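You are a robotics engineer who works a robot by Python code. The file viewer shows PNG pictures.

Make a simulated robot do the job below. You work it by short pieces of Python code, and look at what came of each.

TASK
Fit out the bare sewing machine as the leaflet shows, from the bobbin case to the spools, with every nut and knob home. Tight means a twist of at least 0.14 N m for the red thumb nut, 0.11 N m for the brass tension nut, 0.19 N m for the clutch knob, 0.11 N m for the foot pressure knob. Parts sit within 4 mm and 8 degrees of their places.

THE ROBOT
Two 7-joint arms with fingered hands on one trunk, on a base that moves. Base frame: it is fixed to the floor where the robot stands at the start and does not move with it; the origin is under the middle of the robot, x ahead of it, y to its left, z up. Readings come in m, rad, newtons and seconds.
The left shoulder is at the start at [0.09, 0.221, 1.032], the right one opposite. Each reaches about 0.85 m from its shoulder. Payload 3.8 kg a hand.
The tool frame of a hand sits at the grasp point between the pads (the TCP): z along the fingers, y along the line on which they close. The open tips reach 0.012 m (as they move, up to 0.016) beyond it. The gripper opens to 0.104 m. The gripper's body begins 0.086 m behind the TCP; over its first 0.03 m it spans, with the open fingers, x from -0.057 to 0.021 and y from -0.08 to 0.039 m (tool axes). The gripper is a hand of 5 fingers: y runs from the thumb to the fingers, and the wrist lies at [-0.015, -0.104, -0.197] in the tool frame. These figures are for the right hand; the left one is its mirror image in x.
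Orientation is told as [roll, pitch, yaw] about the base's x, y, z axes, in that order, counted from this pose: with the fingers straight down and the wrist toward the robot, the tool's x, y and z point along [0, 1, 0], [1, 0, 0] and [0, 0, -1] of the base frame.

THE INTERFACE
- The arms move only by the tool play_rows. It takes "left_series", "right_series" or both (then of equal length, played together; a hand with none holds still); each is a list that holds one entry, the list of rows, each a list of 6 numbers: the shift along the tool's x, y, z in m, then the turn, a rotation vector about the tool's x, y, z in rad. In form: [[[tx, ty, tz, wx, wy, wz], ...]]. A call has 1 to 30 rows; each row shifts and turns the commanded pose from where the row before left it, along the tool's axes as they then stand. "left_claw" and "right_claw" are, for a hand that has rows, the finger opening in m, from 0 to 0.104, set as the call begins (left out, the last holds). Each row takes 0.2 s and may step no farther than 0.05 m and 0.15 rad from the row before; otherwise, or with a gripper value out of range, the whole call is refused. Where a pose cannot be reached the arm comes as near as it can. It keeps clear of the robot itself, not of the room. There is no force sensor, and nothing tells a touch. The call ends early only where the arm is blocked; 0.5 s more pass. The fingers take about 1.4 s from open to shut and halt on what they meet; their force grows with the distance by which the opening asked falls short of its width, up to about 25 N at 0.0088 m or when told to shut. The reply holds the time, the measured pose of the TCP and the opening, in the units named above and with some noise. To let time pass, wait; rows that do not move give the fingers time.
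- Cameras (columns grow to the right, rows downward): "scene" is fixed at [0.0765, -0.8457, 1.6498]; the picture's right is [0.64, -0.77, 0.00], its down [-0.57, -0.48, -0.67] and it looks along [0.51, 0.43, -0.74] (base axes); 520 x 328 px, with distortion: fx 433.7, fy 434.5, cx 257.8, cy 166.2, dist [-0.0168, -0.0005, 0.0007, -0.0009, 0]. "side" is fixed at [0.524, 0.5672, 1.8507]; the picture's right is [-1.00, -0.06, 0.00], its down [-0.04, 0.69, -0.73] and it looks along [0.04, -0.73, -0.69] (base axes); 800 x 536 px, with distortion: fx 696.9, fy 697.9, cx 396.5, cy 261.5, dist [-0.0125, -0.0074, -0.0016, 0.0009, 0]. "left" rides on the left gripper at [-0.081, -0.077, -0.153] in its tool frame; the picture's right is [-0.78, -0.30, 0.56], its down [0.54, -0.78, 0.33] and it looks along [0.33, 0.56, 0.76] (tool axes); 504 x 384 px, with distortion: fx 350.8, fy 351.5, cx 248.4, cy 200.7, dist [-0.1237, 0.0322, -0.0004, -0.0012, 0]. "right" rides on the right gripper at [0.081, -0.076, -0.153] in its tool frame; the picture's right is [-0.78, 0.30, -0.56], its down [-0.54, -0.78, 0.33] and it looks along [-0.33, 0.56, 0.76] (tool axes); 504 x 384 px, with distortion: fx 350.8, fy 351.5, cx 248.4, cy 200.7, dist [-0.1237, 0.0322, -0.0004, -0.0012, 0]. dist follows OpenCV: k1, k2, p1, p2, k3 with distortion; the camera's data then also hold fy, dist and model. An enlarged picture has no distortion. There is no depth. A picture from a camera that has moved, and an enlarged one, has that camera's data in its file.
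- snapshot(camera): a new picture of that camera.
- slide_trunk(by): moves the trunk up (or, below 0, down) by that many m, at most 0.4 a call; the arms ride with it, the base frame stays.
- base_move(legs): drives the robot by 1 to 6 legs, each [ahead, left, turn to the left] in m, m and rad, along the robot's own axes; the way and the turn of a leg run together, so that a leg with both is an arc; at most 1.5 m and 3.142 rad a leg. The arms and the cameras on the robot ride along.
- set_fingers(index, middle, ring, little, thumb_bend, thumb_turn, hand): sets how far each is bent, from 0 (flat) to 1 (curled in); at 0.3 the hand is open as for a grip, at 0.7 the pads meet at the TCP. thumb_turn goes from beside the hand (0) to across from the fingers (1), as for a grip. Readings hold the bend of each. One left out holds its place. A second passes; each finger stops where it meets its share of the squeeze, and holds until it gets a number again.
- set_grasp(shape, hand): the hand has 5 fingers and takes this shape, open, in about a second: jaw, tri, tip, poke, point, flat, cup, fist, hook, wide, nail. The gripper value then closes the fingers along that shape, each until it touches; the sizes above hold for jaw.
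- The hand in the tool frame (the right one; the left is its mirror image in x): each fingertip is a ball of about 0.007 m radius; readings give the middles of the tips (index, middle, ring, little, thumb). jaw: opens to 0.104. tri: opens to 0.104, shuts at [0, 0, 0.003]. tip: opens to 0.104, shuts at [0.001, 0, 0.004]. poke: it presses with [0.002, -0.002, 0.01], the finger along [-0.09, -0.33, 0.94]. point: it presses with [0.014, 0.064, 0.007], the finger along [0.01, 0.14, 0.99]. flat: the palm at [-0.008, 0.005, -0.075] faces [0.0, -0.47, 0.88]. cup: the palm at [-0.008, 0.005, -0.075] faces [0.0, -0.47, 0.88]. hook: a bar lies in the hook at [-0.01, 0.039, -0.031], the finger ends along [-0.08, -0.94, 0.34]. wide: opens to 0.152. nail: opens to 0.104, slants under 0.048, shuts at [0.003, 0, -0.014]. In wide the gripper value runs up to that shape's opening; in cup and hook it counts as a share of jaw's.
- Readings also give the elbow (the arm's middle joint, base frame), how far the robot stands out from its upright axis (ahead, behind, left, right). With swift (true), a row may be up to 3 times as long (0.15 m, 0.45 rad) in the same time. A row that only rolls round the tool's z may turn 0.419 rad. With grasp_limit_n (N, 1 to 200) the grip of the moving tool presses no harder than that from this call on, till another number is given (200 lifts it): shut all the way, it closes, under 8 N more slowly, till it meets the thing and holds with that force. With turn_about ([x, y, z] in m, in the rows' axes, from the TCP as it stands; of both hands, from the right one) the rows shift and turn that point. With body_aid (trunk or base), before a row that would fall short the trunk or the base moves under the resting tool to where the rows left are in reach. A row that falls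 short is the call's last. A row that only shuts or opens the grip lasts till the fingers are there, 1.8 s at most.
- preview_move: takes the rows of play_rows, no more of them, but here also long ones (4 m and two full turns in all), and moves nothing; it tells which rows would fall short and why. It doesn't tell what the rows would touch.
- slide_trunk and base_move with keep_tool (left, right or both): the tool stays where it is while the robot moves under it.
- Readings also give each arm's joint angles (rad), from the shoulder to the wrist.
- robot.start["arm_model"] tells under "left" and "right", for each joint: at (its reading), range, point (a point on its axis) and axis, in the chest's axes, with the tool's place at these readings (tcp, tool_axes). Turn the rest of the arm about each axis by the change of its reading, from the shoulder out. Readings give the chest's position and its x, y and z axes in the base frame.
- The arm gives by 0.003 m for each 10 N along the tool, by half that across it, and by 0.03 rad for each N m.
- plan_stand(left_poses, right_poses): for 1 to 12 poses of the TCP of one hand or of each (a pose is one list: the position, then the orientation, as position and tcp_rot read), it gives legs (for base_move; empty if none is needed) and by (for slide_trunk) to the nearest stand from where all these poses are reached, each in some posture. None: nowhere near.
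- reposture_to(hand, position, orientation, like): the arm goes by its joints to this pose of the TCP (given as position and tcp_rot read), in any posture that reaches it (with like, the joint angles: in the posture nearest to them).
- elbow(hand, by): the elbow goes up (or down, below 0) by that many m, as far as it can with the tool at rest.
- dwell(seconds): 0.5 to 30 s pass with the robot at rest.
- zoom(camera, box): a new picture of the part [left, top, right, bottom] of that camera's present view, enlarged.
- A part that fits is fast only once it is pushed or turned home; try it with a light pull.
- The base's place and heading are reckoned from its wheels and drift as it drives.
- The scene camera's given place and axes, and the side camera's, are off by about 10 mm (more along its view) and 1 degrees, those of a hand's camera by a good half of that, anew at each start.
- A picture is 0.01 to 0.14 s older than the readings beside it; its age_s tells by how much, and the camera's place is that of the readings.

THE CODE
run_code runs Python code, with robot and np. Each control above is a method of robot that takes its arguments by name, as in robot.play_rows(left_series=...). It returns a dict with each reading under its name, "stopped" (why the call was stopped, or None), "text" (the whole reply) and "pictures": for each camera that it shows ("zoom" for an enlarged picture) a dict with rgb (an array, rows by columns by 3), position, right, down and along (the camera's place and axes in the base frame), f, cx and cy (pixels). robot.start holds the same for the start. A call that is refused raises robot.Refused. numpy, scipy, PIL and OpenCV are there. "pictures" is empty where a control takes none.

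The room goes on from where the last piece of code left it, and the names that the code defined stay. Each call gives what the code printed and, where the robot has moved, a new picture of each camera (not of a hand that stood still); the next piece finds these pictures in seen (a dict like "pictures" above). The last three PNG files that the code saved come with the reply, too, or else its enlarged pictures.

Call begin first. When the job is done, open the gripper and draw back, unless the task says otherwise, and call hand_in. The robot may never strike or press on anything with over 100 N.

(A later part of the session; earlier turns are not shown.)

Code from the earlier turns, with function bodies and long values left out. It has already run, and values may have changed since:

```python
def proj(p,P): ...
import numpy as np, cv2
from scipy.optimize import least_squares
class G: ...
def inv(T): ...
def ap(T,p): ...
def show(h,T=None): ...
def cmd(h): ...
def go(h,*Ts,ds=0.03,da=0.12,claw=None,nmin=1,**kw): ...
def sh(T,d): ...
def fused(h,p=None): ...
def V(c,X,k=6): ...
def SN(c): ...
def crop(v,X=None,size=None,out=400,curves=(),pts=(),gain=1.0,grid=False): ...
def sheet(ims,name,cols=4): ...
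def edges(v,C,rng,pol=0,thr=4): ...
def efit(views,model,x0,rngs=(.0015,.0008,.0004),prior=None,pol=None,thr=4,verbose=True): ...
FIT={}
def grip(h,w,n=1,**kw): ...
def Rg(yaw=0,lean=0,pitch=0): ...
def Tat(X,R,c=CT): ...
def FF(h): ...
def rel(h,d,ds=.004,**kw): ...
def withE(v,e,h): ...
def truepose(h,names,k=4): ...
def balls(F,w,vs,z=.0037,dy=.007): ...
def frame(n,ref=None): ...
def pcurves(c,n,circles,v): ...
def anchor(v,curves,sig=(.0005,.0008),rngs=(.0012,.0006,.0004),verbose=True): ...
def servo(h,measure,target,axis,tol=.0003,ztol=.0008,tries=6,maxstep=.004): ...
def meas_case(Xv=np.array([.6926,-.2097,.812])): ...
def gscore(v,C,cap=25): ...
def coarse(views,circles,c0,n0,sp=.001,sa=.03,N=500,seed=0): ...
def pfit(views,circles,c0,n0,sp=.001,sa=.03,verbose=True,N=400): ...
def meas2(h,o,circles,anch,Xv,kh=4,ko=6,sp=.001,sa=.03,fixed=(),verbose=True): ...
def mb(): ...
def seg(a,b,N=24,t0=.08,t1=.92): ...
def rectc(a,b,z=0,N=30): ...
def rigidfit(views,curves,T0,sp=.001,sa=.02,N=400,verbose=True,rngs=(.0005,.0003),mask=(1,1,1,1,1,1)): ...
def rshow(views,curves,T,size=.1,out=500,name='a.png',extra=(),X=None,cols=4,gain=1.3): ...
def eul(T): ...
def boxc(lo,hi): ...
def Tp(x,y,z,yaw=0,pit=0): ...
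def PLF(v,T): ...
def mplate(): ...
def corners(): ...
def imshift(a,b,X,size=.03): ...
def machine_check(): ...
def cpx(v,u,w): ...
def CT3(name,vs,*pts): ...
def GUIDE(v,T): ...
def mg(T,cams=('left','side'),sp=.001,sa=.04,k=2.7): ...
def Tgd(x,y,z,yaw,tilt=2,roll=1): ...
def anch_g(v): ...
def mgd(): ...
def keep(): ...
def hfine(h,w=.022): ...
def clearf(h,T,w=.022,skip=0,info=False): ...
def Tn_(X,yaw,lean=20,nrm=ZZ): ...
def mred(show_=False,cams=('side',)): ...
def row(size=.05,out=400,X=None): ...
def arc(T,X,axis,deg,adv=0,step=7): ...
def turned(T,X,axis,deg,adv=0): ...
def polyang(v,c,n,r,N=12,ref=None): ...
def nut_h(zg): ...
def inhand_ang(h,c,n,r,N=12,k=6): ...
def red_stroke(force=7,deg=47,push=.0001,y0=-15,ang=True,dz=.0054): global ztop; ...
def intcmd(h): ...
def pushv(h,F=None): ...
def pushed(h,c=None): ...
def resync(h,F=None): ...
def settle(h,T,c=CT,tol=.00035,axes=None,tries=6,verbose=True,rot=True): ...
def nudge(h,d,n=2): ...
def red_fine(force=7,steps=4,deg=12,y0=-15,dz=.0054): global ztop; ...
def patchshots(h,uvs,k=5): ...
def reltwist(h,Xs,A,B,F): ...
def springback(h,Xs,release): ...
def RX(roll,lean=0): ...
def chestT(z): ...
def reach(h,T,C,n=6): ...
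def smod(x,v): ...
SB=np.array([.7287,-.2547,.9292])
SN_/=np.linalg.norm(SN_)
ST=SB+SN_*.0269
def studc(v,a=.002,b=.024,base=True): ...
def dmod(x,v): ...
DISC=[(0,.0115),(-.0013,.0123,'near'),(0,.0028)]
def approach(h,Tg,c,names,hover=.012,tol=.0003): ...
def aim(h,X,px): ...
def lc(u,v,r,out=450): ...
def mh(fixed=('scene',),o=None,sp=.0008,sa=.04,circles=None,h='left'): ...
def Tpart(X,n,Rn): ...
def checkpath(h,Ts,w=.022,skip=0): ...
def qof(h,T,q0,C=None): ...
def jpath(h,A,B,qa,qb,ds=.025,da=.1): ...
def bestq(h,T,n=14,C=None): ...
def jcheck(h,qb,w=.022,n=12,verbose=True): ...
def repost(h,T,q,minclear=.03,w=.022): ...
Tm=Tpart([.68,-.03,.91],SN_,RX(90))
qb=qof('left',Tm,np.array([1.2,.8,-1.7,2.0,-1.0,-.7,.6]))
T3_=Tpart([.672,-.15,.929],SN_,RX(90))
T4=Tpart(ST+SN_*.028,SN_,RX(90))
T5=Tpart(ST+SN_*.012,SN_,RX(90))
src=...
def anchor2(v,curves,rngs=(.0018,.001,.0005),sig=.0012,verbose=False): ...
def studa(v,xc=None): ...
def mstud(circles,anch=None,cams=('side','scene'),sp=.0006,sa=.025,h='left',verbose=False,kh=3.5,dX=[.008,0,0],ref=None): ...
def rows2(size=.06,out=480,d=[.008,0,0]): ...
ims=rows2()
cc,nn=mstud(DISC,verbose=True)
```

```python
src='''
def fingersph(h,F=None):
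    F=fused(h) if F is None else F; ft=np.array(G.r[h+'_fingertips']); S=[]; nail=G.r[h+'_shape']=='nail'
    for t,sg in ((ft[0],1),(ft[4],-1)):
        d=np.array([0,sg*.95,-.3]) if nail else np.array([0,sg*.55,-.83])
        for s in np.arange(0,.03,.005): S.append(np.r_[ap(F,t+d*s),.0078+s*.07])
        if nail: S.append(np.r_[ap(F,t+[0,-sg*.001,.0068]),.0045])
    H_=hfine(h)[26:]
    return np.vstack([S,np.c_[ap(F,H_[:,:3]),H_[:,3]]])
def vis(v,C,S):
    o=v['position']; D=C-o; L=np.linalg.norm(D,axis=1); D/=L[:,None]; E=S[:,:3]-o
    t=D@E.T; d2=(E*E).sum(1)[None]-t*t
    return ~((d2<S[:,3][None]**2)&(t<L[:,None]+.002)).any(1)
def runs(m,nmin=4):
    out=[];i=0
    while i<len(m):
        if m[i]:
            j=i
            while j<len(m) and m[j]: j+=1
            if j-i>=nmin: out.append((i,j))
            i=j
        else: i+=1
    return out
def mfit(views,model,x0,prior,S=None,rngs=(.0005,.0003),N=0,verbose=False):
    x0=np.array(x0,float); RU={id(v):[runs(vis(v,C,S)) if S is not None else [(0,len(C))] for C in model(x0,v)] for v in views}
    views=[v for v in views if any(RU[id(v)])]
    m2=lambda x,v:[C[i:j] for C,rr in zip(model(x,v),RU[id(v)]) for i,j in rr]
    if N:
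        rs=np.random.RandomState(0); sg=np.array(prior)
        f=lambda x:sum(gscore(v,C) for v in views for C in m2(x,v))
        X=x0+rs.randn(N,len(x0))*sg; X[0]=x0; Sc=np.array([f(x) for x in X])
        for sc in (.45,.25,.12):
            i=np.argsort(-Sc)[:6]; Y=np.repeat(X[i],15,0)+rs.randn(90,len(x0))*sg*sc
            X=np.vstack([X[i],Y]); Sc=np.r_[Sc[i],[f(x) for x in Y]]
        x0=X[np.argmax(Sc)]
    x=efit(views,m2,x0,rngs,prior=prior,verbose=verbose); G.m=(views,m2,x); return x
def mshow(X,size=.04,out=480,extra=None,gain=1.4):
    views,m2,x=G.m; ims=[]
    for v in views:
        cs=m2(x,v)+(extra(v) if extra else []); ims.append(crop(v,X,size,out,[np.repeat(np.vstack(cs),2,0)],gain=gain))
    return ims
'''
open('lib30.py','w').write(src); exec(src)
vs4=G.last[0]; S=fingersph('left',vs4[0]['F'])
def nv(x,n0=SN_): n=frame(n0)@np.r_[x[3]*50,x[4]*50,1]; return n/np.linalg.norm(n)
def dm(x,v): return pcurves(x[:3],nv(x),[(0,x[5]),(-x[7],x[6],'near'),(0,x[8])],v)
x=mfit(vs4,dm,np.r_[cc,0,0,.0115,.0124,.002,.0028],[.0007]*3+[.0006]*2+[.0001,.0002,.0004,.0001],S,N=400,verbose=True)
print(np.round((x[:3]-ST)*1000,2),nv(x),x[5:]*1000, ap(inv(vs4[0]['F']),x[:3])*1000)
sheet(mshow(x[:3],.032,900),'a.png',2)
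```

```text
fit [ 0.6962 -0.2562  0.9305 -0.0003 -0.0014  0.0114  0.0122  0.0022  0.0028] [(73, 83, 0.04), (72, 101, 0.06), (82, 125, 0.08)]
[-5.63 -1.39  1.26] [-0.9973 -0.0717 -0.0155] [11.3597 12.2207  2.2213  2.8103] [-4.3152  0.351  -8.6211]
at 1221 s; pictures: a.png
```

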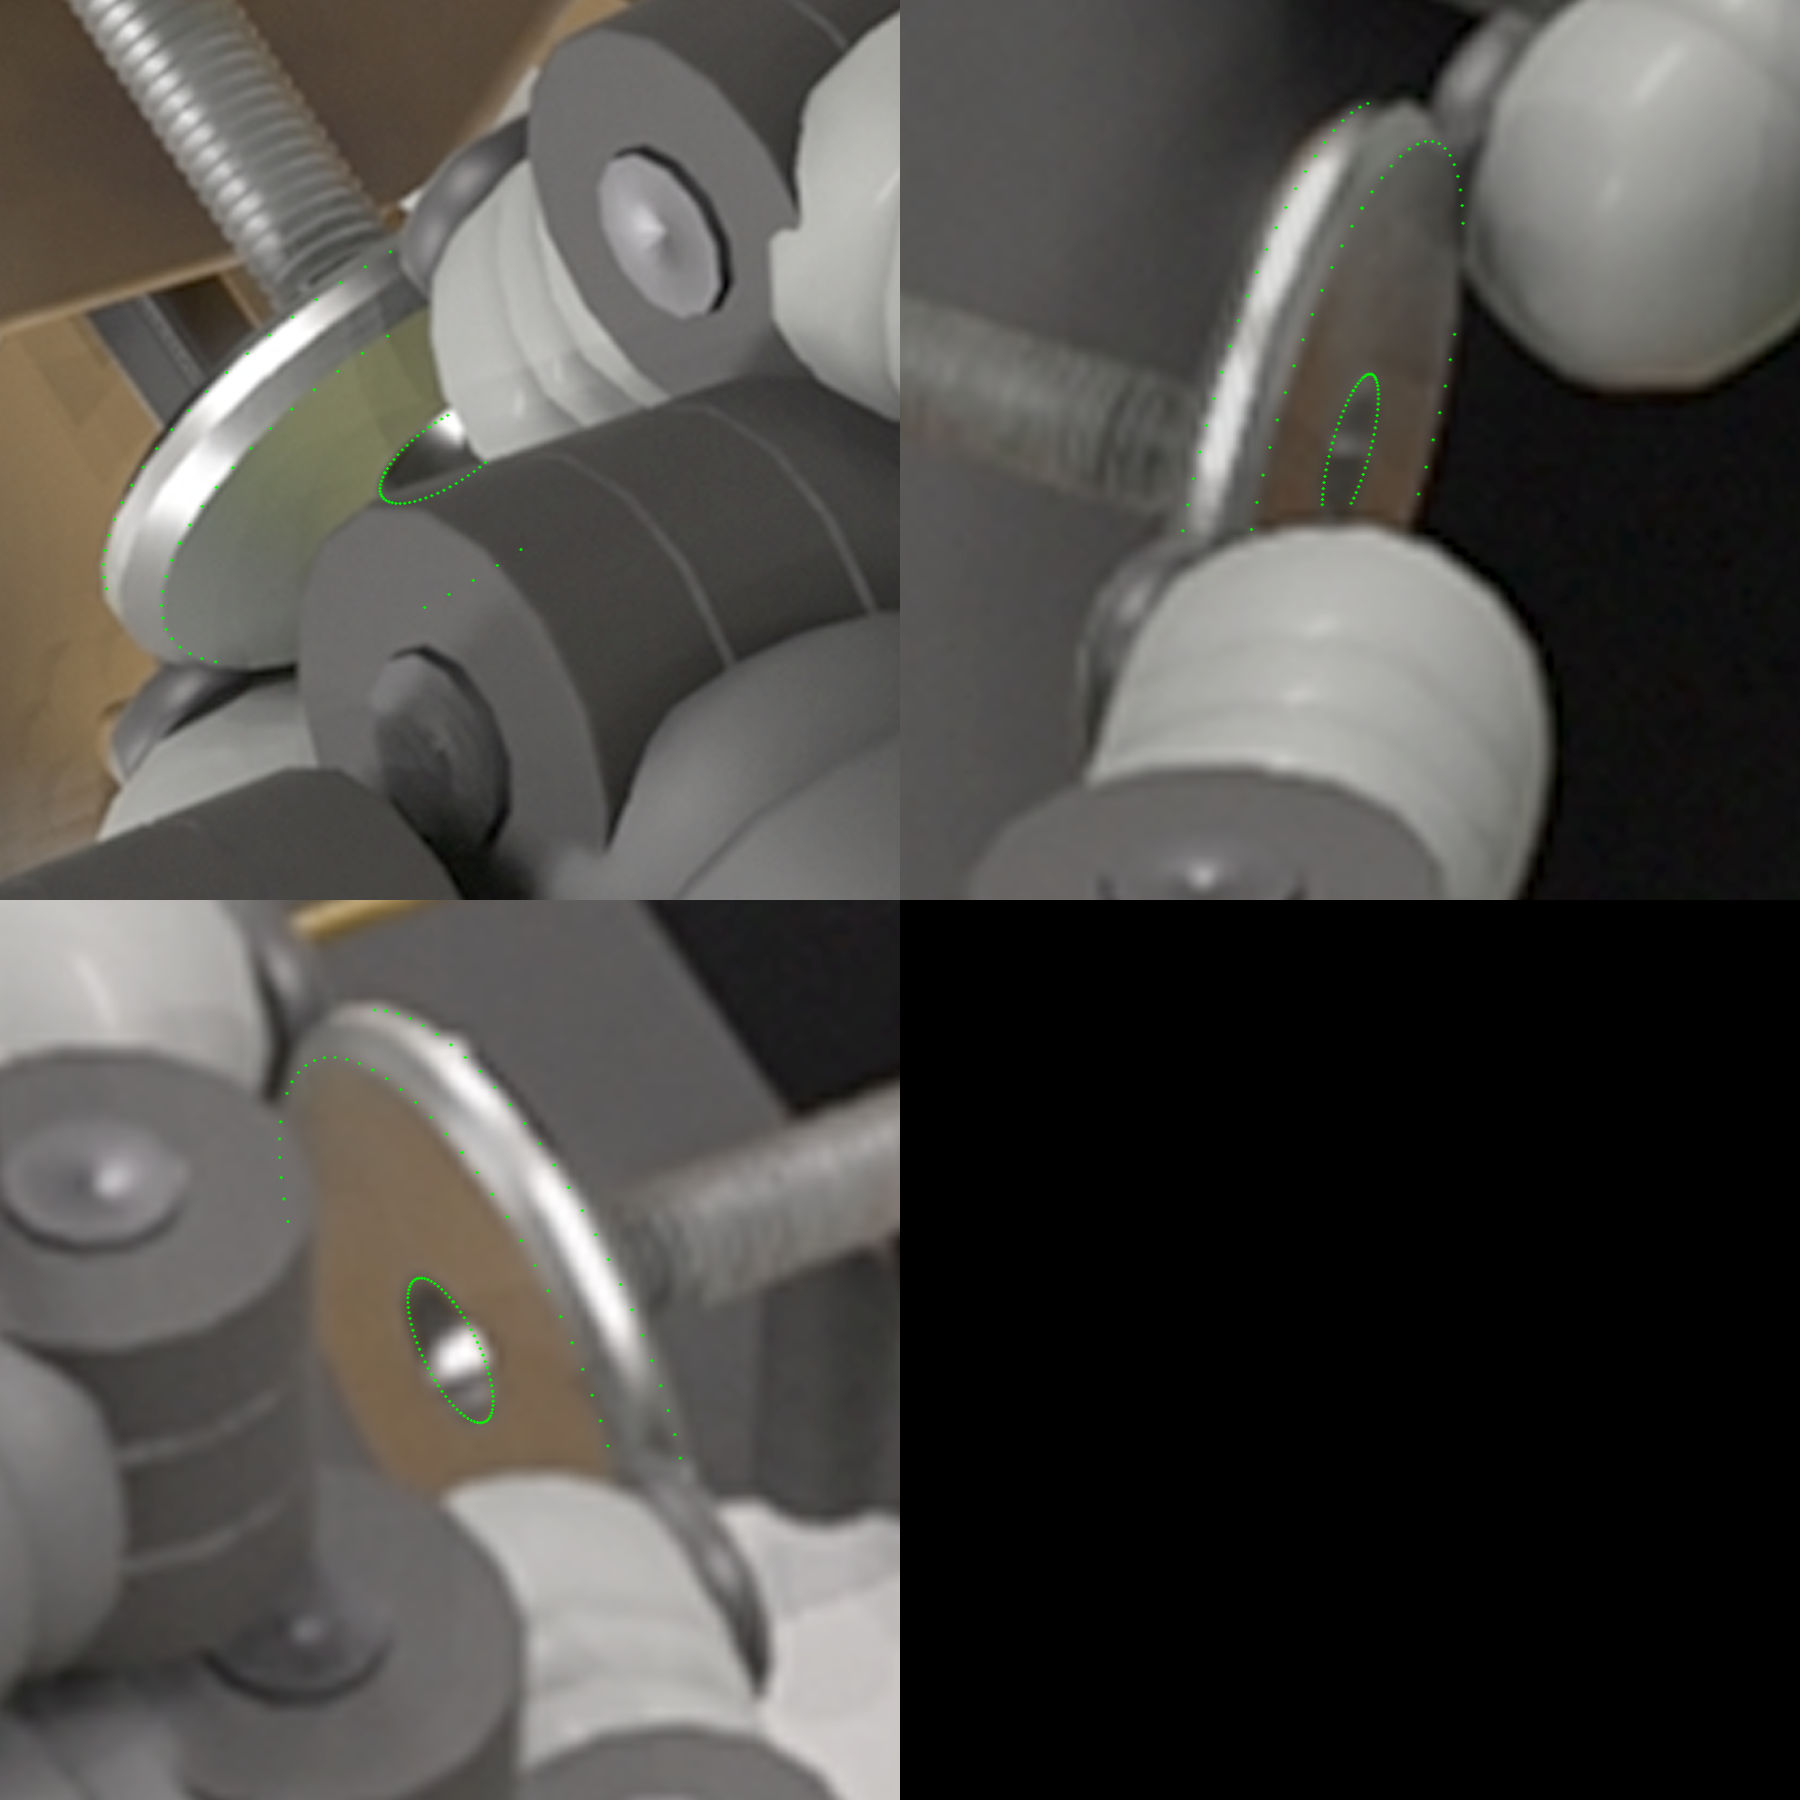

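```python
src='''
def vis(v,C,S):
    o=v['position']; S=S[np.linalg.norm(S[:,:3]-o,axis=1)>S[:,3]+.03]; D=C-o; L=np.linalg.norm(D,axis=1); D/=L[:,None]; E=S[:,:3]-o
    t=D@E.T; d2=(E*E).sum(1)[None]-t*t
    return ~((d2<S[:,3][None]**2)&(t<L[:,None]+.002)&(t>0)).any(1)
def nv(x,n0): n=frame(n0)@np.r_[x[3]*50,x[4]*50,1]; return n/np.linalg.norm(n)
def mpart(circles,h='left',anch=None,cams=('side','scene'),other=True,sp=.0006,sa=.02,kh=3.5,dX=(0,0,0),ref=None,verbose=False,N=250,own=True):
    o='left' if h=='right' else 'right'
    X=ap(FF(h),G.ch)+dX
    vs=[V(h,X,kh)]+([V(o,X,6)] if other else [])
    if anch is not None: vs=[anchor2(v,anch(v),verbose=verbose) if anch(v) else v for v in vs]
    vs+=[V(c,X) for c in cams]
    F=vs[0]['F']; n0=F[:3,:3]@G.nh; S=fingersph(h,F)
    x=mfit(vs if own else vs[1:],lambda x,v:pcurves(x[:3],nv(x,n0),circles,v),np.r_[ap(F,G.ch),0,0],[sp]*3+[sa/50]*2,S,N=N,verbose=verbose)
    c,n=x[:3],nv(x,n0); G.ch=ap(inv(F),c); G.nh=F[:3,:3].T@n; G.anch=anch; G.F=F; G.c=c; G.n=n
    print('  rel',np.round((c-(0 if ref is None else ref))*1000,2),'n',np.round(n,3),'inhand',np.round(G.ch*1000,1),G.r[h+'_grip_width'])
    return c,n
def square(h,n,X=None):
    w=np.cross(G.n,n); s=np.linalg.norm(w); c=ap(cmd(h),G.ch)
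    T=turned(cmd(h),c,w/s,np.degrees(np.arctan2(s,G.n@n)))
    if X is not None: T=sh(T,np.array(X)-G.c)
    return go(h,T,ds=.004,da=.04,nmin=2)
DISC=[(0,.0114),(-.0022,.0122,'near'),(0,.0028)]
'''
open('lib31.py','w').write(src); exec(src)
mdisc=lambda **k:mpart(DISC,'left',studa,dX=(.006,0,0),ref=ST,**k)[0]
mdisc(sa=.05,verbose=True)
square('left',SN_,ST+SN_*.006)
cc=servo('left',mdisc,ST+SN_*.0055,SN_,tol=.0003)
sheet(mshow(cc+[.004,0,0],.04,480,studa),'a.png',4)
```

```text
anch left [0.2  0.8  0.35] 76 81
  anch right [-0.34 -0.09 -0.36] 92 114
  fit [ 0.6962 -0.2561  0.9303 -0.0012 -0.0013] [(102, 137, 0.08), (72, 81, 0.05), (58, 96, 0.11), (92, 122, 0.09)]
  rel [-5.56 -1.33  1.06] n [-0.997 -0.073 -0.014] inhand [-4.5  0.3 -8.5] 0.0172
  rel [-6.03  0.09 -0.16] n [-0.999 -0.045  0.01 ] inhand [-4.5  0.3 -9. ] 0.0173
  servo 0 [-0.53  0.12 -0.16]
at 1222 s; pictures: scene, left, side, a.png
```

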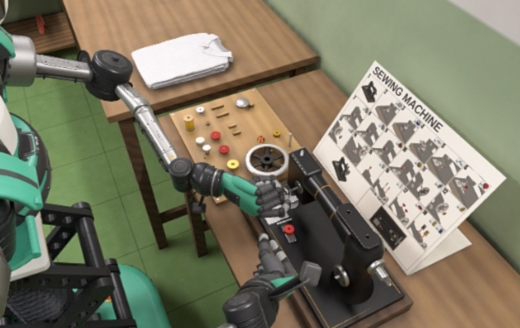

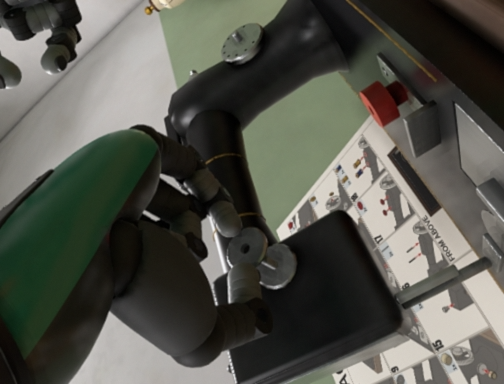

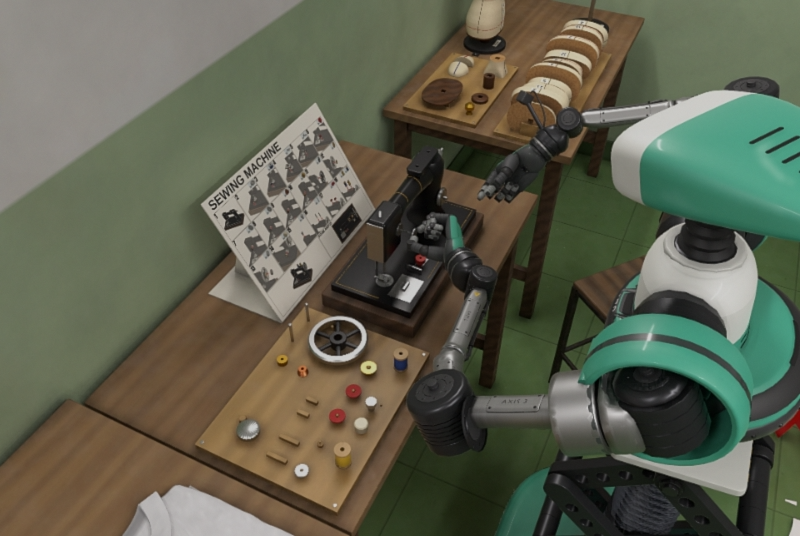

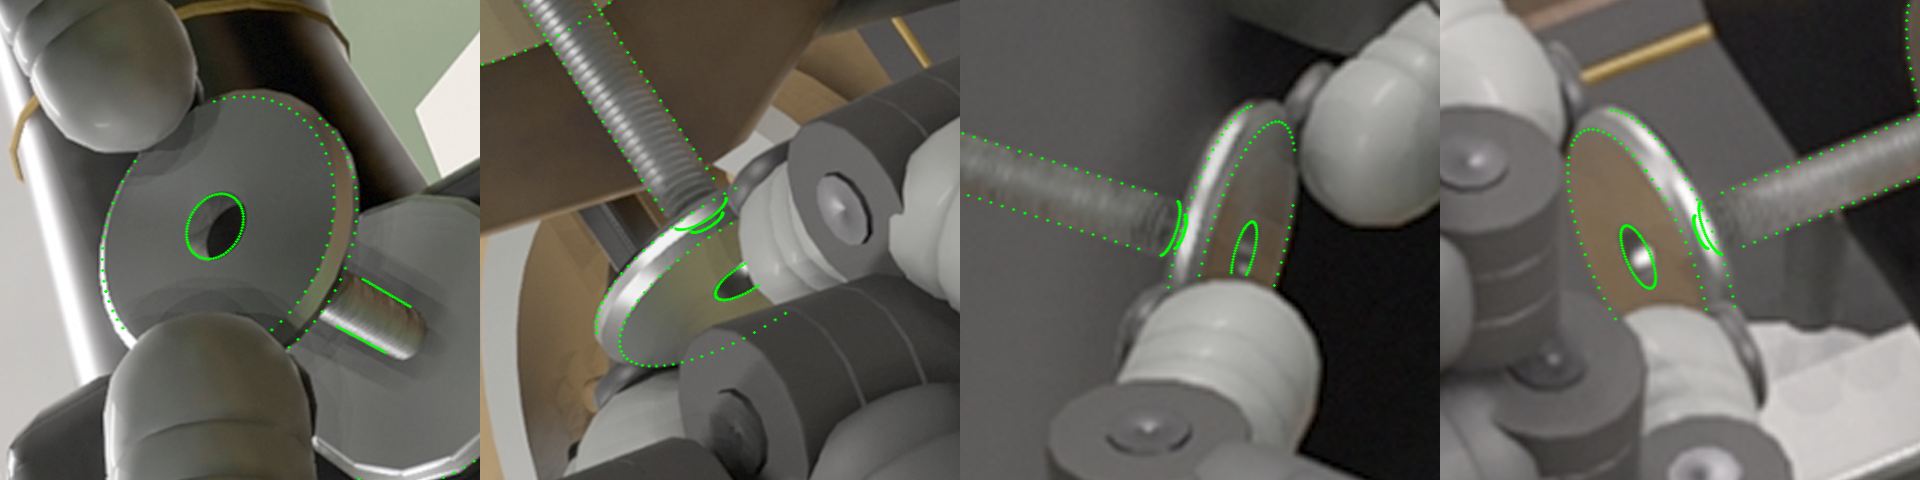

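```python
src='''
def feed(h,meas,c,tip,n,stops,maxlat=.0009,g=.8):
    n=np.array(n)
    for s in stops:
        e=tip+n*s-c; ea=e@n; el=e-ea*n
        if np.linalg.norm(el)>maxlat: print('lateral too large'); return c,False
        ch0=G.ch.copy(); nh0=G.nh.copy()
        rel(h,ea*n+g*el,ds=.0015,nmin=2); c=meas()
        if np.linalg.norm(G.ch-ch0)>.0016 or np.linalg.norm(G.nh-nh0)>.09 or (c-tip)@n-s>.0014: print('held up'); return c,False
    return c,True
'''
open('lib32.py','w').write(src); exec(src)
cc,ok=feed('left',mdisc,cc,ST,SN_,[.004,.002,0,-.003])
sheet(mshow(cc+[.004,0,0],.04,480,studa),'a.png',4); print(ok,pushv('left')*1000)
```

```text
rel [-3.94 -0.45  0.27] n [-1.    -0.024  0.019] inhand [-4.9  0.1 -8.5] 0.0174
  rel [-2.35 -0.06 -1.02] n [-1.    -0.021  0.017] inhand [-4.9  0.1 -8.5] 0.0174
lateral too large
False [0.484  1.0058 1.034 ]
at 1223 s; pictures: scene, left, side, a.png
```

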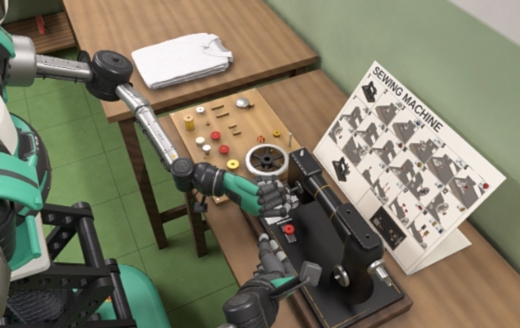

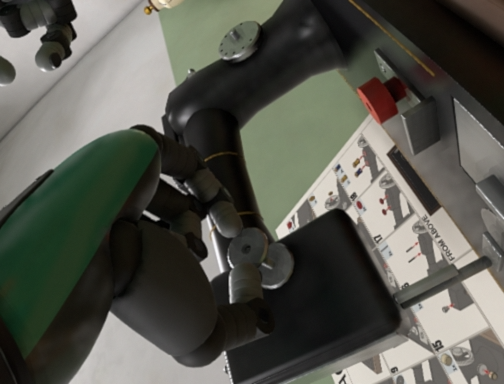

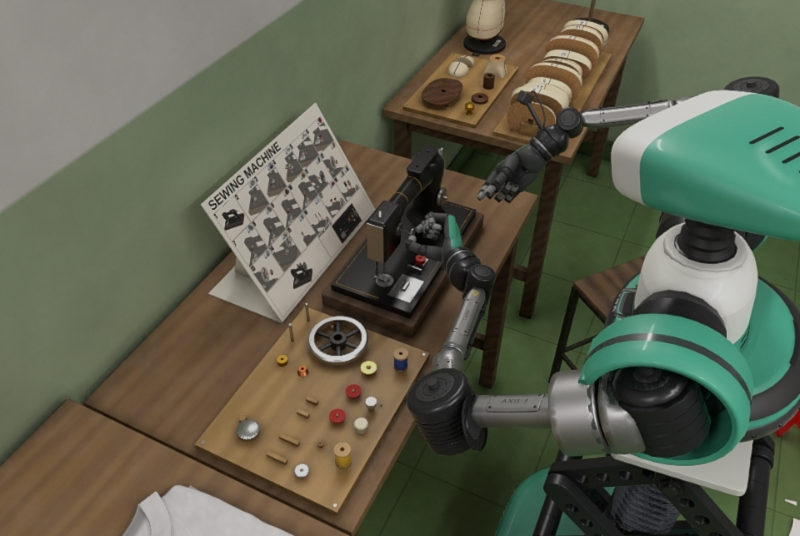

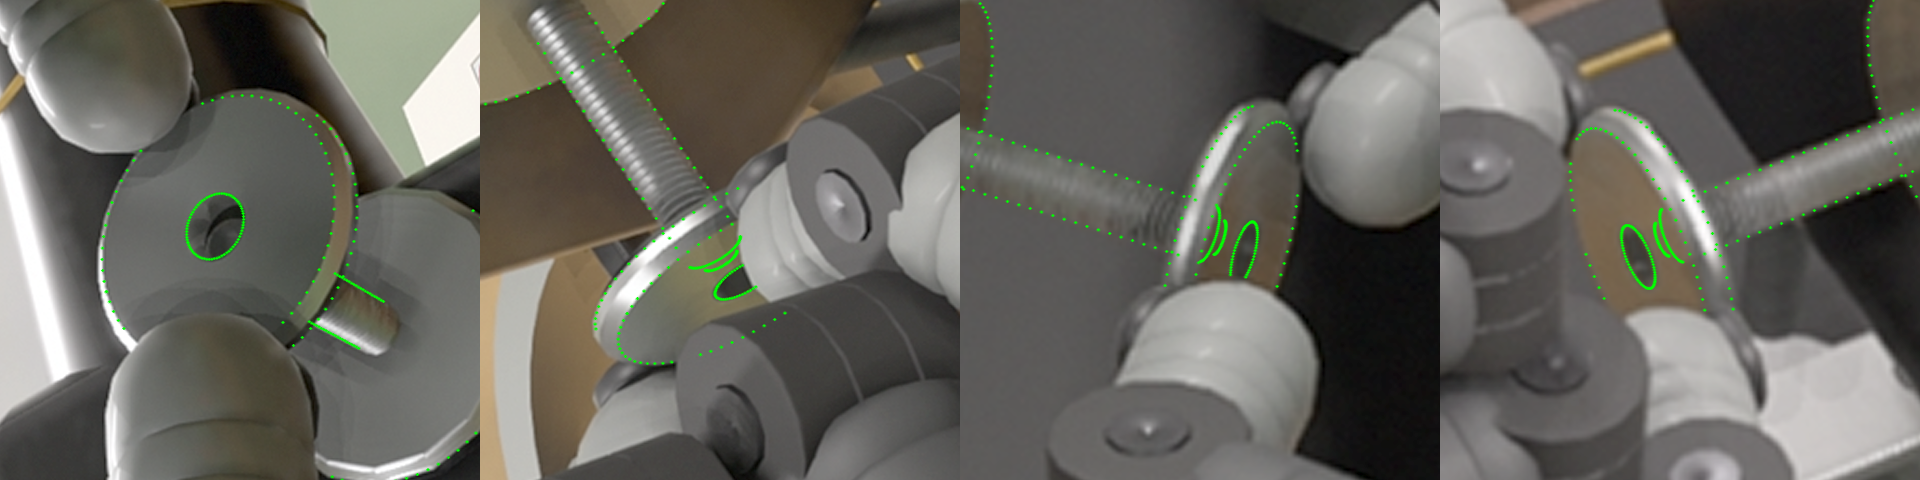

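```python
cc=servo('left',mdisc,ST+SN_*.0023,SN_,tol=.0004,ztol=.001,tries=3)
cc,ok=feed('left',mdisc,cc,ST,SN_,[.0005,-.002,-.006],maxlat=.001)
sheet(mshow(cc+[.004,0,0],.04,480,studa),'a.png',4); print(ok,pushv('left')*1000)
```

```text
rel [-2.34 -0.06 -1.01] n [-1.    -0.021  0.017] inhand [-4.9  0.1 -8.5] 0.0174
  servo 0 [-0.04 -0.05 -1.01]
  rel [-1.8   0.36 -0.22] n [-1.    -0.025  0.015] inhand [-4.8  0.2 -8.3] 0.0174
  servo 1 [ 0.5   0.37 -0.22]
  rel [-0.83  0.61  0.57] n [-0.999  0.042  0.03 ] inhand [-4.8 -0.6 -9.3] 0.0174
  rel [ 1.77  0.1  -0.09] n [-0.999  0.024  0.035] inhand [-4.8 -0.6 -9. ] 0.0174
  rel [6.19 0.11 0.5 ] n [-0.999  0.026 -0.021] inhand [-4.7 -0.5 -8.7] 0.0174
True [-0.4837  0.2038 -0.0411]
at 1226 s; pictures: scene, left, side, a.png
```

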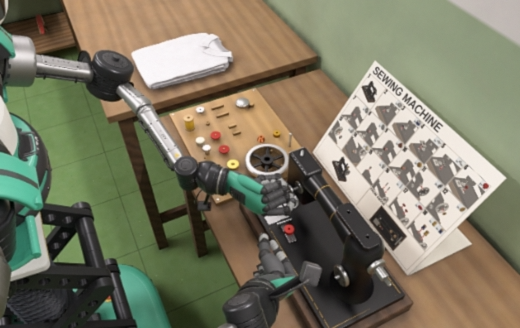

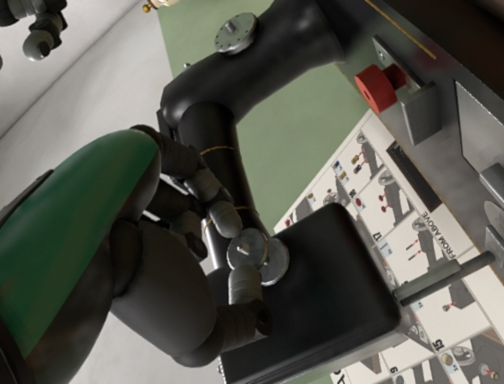

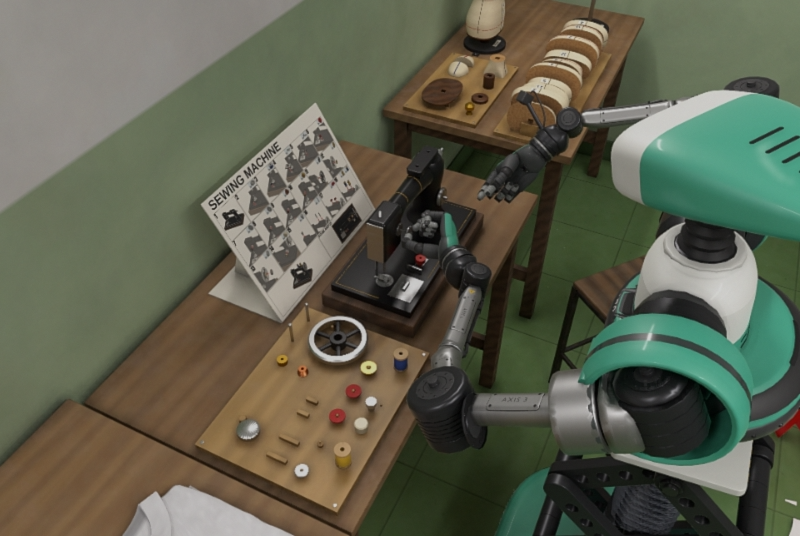

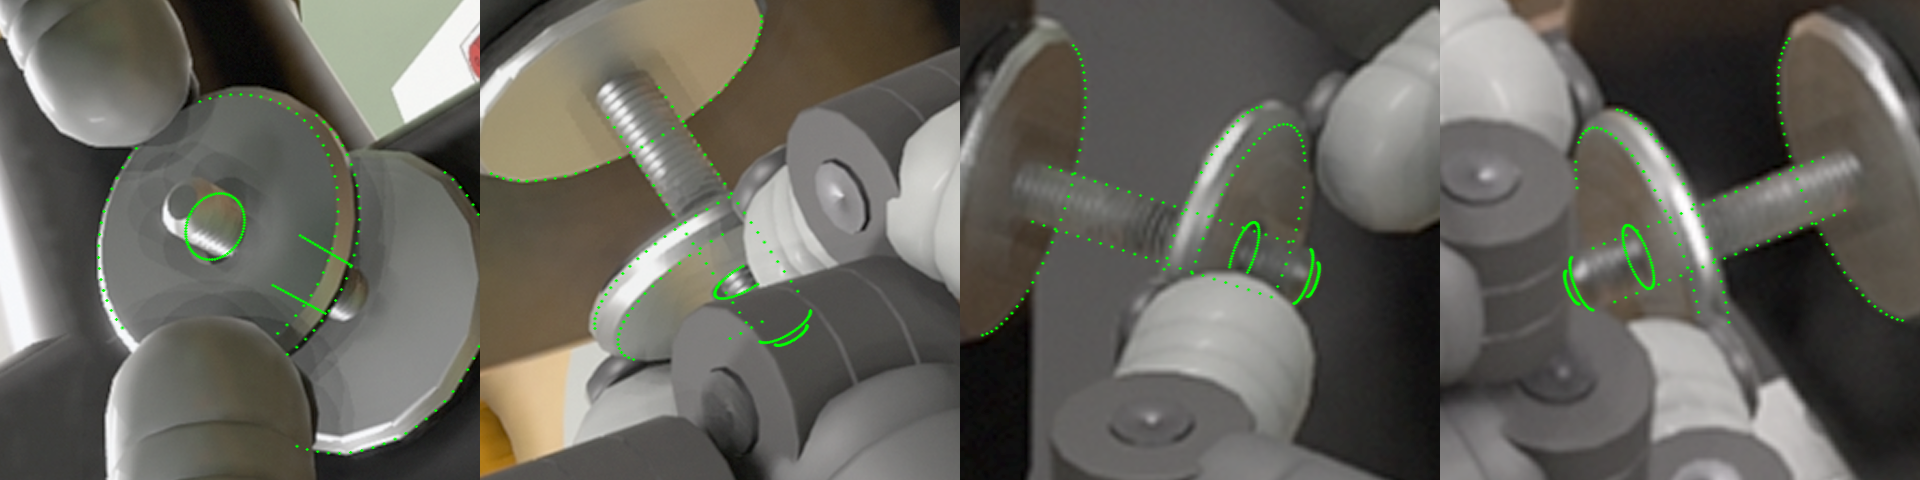

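```python
def studb(v,upto=0.0):
    if v['cam']=='left': return []
    s=(G.c-SB)@SN_
    return pcurves(SB,SN_,[(-.001,.0139,'near')]+([(0,.0129,'far')] if s>.014 else []),v)
mdisc2=lambda **k:mpart(DISC[:2],'left',studb,dX=(.003,0,0),ref=ST,own=False,**k)[0]
cc,ok=feed('left',mdisc2,cc,ST,SN_,[-.011,-.016,-.020,-.0228],maxlat=.001)
sheet(mshow(cc+[.0,0,0],.06,600,studb),'a.png',4); print(ok,pushv('left')*1000)
```

```text
rel [11.99  0.13  0.58] n [-0.999  0.05  -0.006] inhand [-3.3 -1.1 -8.8] 0.0174
  rel [14.51 -0.47 -0.02] n [-0.998  0.063  0.002] inhand [-4.2 -1.5 -9.3] 0.0175
held up
False [ 0.0271  1.2803 -0.26  ]
at 1228 s; pictures: scene, left, side, a.png
```

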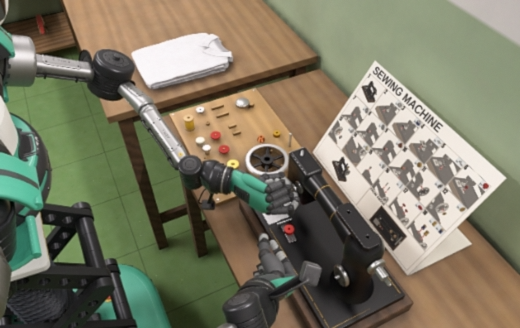

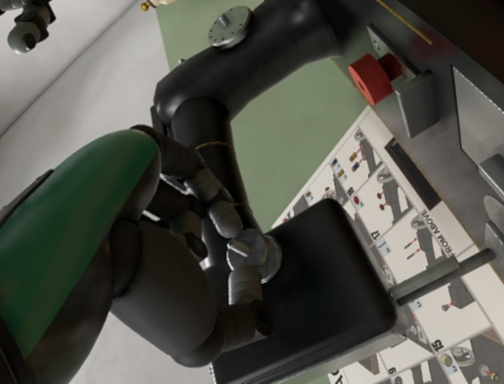

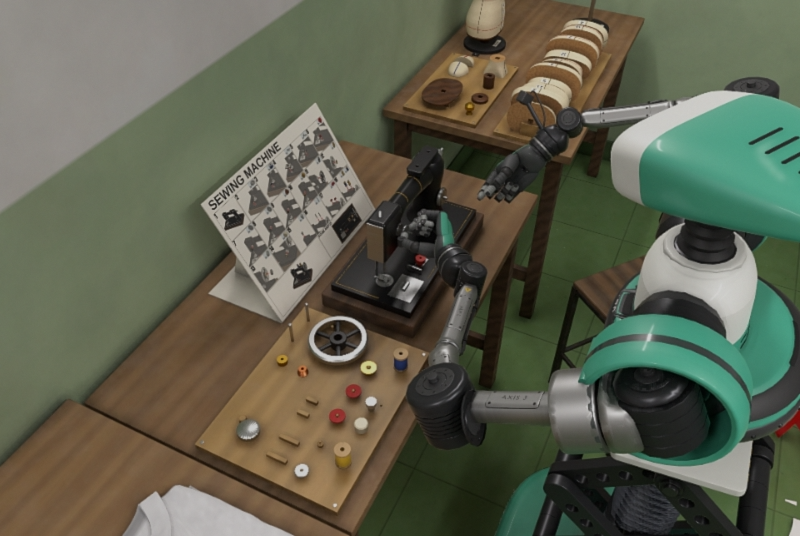

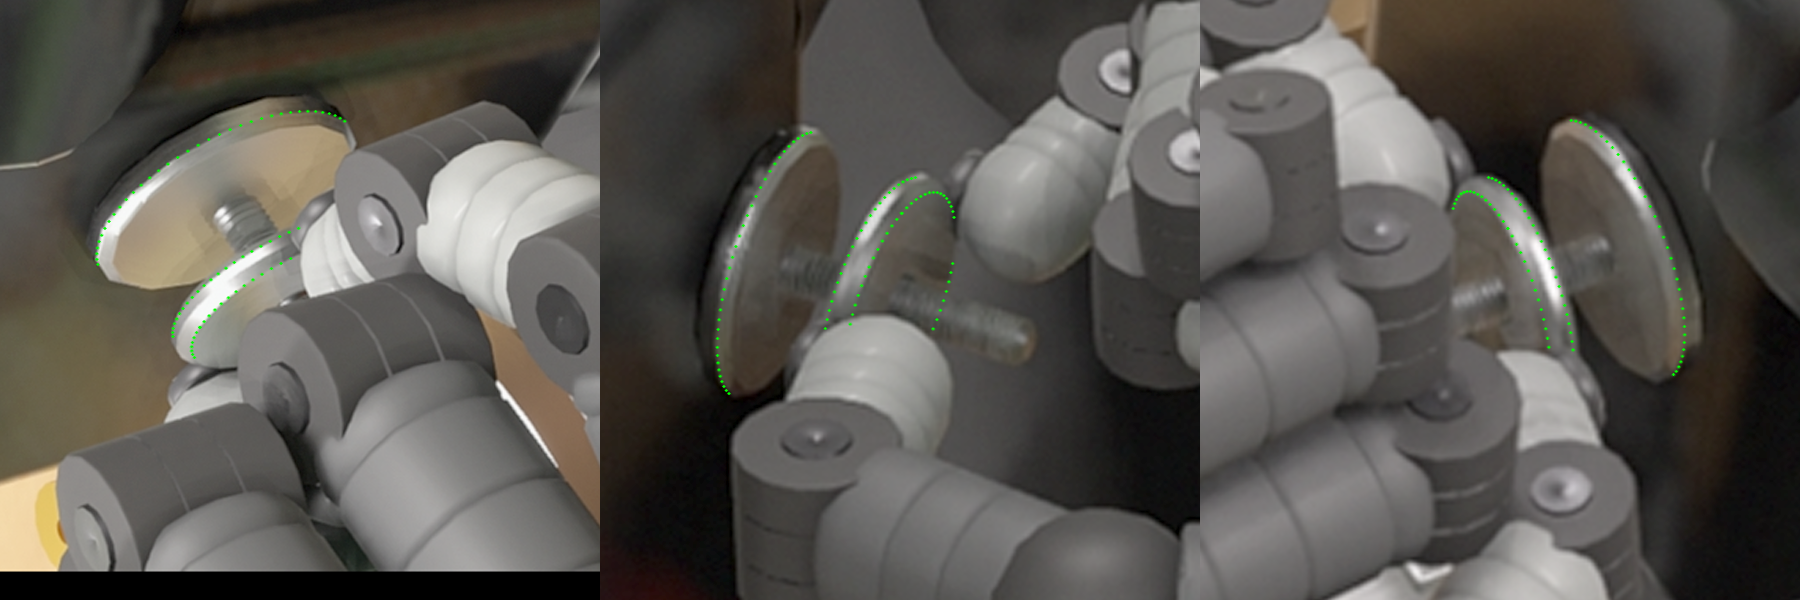

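```python
for d in (.0045,.0035):
    rel('left',-SN_*d,ds=.0015); cc=mdisc2(); print(pushv('left')*1000)
d=.0239-(cc-ST)@-SN_; print('left to go',d)
rel('left',-SN_*(np.clip(d,0,.003)+.0008),ds=.001); cc=mdisc2(); print(pushv('left')*1000)
sheet(mshow(cc+[.0,0,0],.06,480,studb)+[crop(V('left',cc,3),cc,.06,480,gain=1.4)],'a.png',4)
```

```text
rel [20.42 -0.96  0.43] n [-1.     0.02  -0.004] inhand [-4.6 -0.4 -8.1] 0.0164
[-0.2376  0.7165 -0.6532]
  rel [23.22 -1.2  -0.07] n [-0.999  0.03  -0.015] inhand [-3.6 -0.4 -8.1] 0.0164
[0.3214 1.1242 0.5706]
left to go 0.0006822399190196254
  rel [24.78 -0.32  1.34] n [-1.     0.011  0.017] inhand [-2.4 -0.4 -7.3] 0.0169
[ 1.0596 -0.2196  0.1417]
at 1231 s; pictures: scene, left, side, a.png
```

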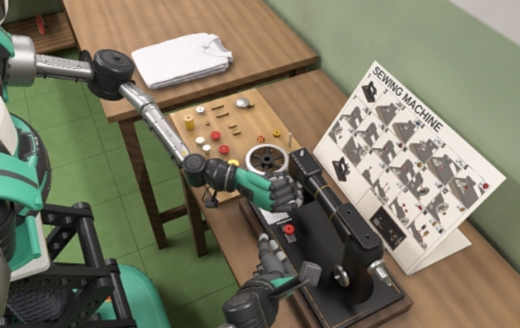

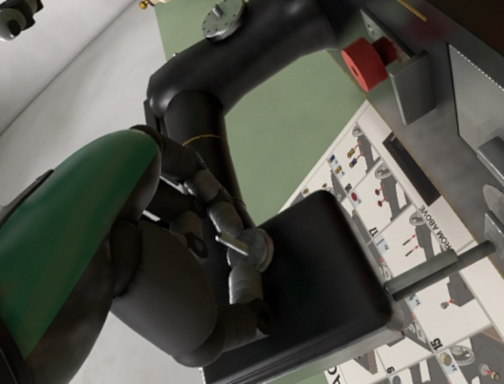

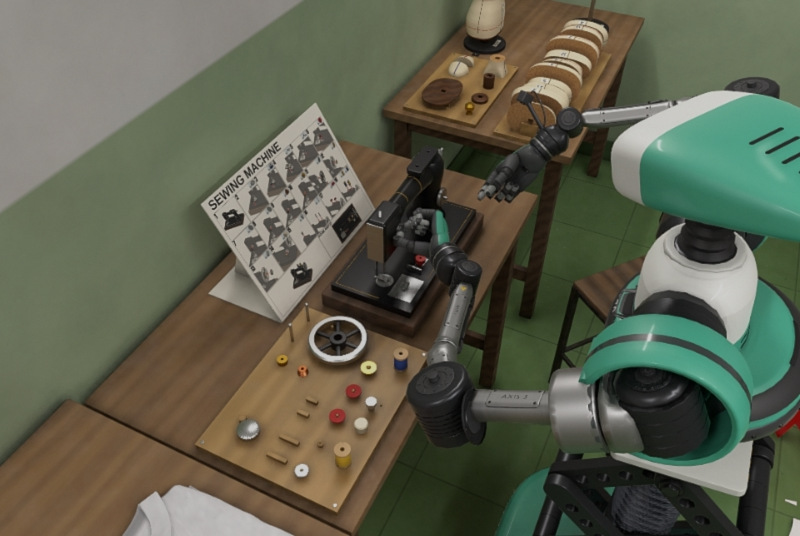

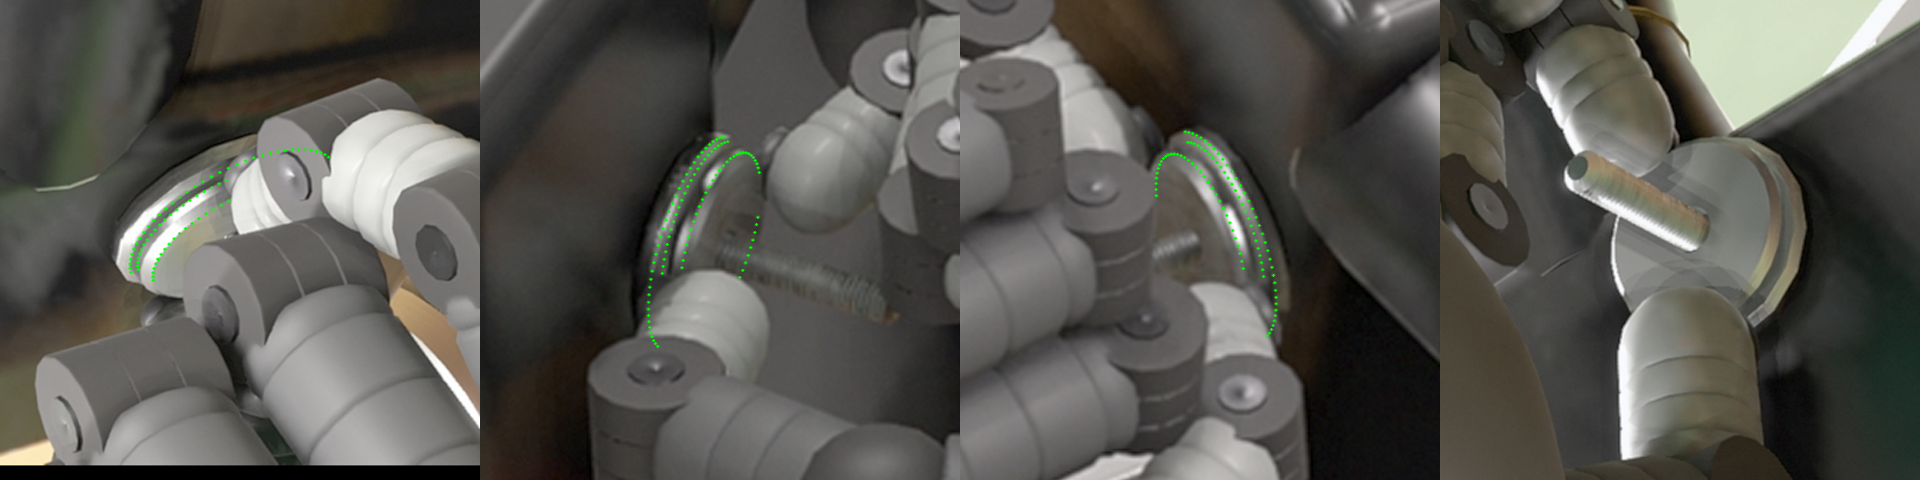

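```python
grip('left',.029)
rel('left',SN_*.045,ds=.008)
def seat(circles,c0,n0,cams=('side','scene'),sp=.0007,sa=.05,size=.05,extra=(),N=400):
    vs=[V(c,c0) for c in cams]
    x=mfit(vs,lambda x,v:pcurves(x[:3],nv(x,n0),circles,v),np.r_[c0,0,0],[sp]*3+[sa/50]*2,None,N=N)
    print('seat',np.round((x[:3]-c0)*1000,2),'n',np.round(nv(x,n0),3),'tilt',round(np.degrees(np.arccos(min(1,nv(x,n0)@n0))),1))
    return x[:3],nv(x,n0),mshow(c0,size,480)+[crop(V(h,c0,k),c0,size,480,gain=1.4) for h,k in extra]
c_,n_,ims=seat(DISC[:2],SB+SN_*.003,SN_,extra=(('right',6),('left',4))); sheet(ims,'a.png',4)
```

```text
seat [-0.06  0.09 -0.85] n [-1.    -0.001  0.   ] tilt 0.2
at 1235 s; pictures: scene, left, side, a.png
```

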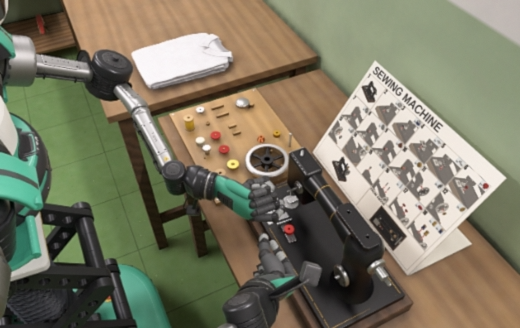

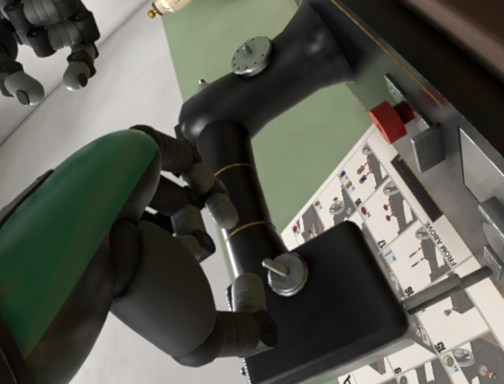

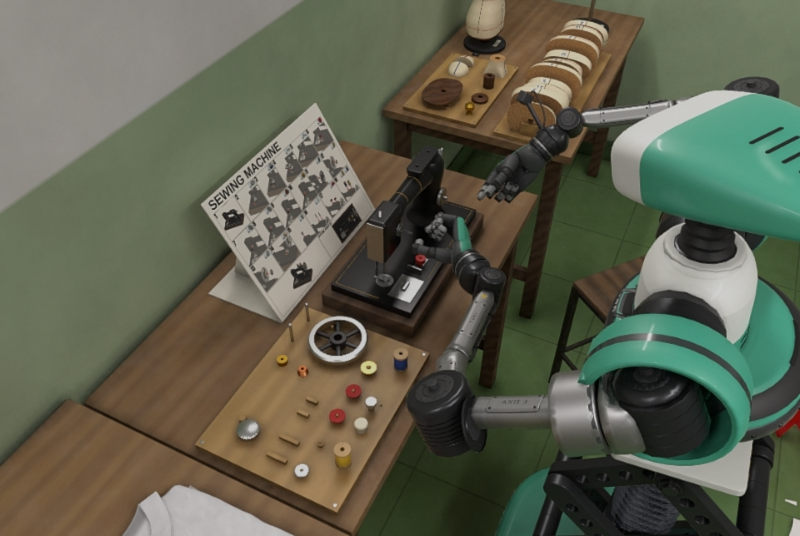

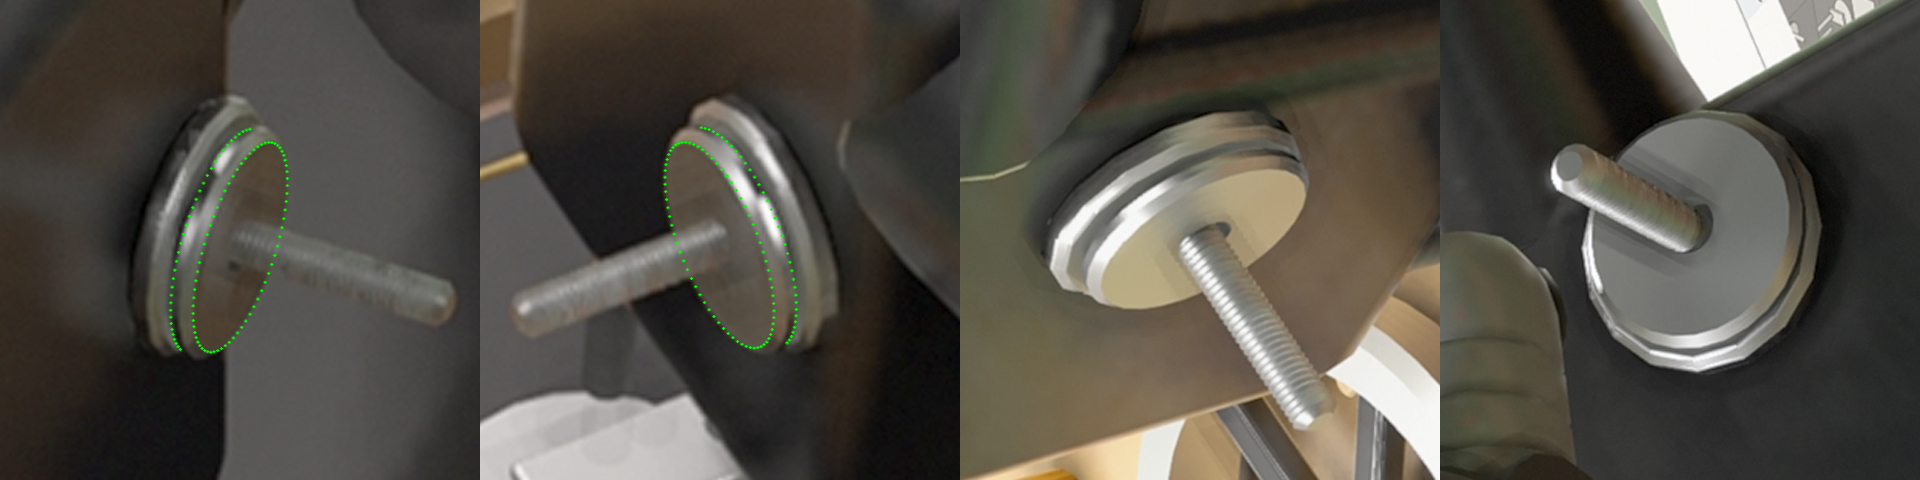

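```python
G.box.append(((.7255,-.268,.916),(.735,-.241,.943)))
c2=FIT['disc2'][:3]
CN=np.array([-.0022,-.0005,-.0147])
Tg=Tat(np.r_[c2[:2],c2[2]+.0049],Rg(-30,0,0),CN)
Ta=sh(cmd('left'),[-.01,.12,0]); Tb=sh(Tg,[0,0,.10])
if checkpath('left',[Ta,Tb]):
    go('left',Ta,Tb); go('left',sh(Tg,[0,0,.025]),ds=.012)
    print(show('left'))
    F=approach('left',Tg,CN,['disc2','felt2','yellow'],hover=.014)
    v3=[V('side',c2),V('scene',c2),V('left',c2,3)]
    ft=np.array(G.r['left_fingertips'])[[0,4]]
    sheet([crop(v,c2,.07,650,gain=1.3) for v in v3],'a.png',4); print((ap(F,ft)-c2)*1000,ft*1000)
```

```text
marg 0.33 clear (0.0196, [-2, 23, -3]) arm 0.132 hh 0.08 [ 1.47  1.29 -1.58  1.77  1.51 -0.72 -0.07]
left p=[0.6805 0.2374 0.8026] rpy=[  0.3  -0.3 -30. ] w=0.029 q=[ 1.35  1.23 -1.62  1.68  1.46 -0.56 -0.08]
  loc [ 1.7   0.1  -1.19] [-1.07  1.34 -0.83] [(24, 47), (54, 72), (69, 72)]
settled 6 [0.63 0.56 0.35] [ 0.11 -0.37 -0.01]
  loc [ 1.61 -0.39 -1.54] [-1.09  1.35 -0.89] [(31, 69), (47, 72), (70, 72)]
true err mm [0.86 0.38 0.07]
[[ 21.0949 -10.9682   3.0124]
 [-17.2394  11.2186   5.2962]] [[ -1.5  22.7 -12.9]
 [ -2.2 -21.6 -14.9]]
at 1247 s; pictures: scene, left, side, a.png
```

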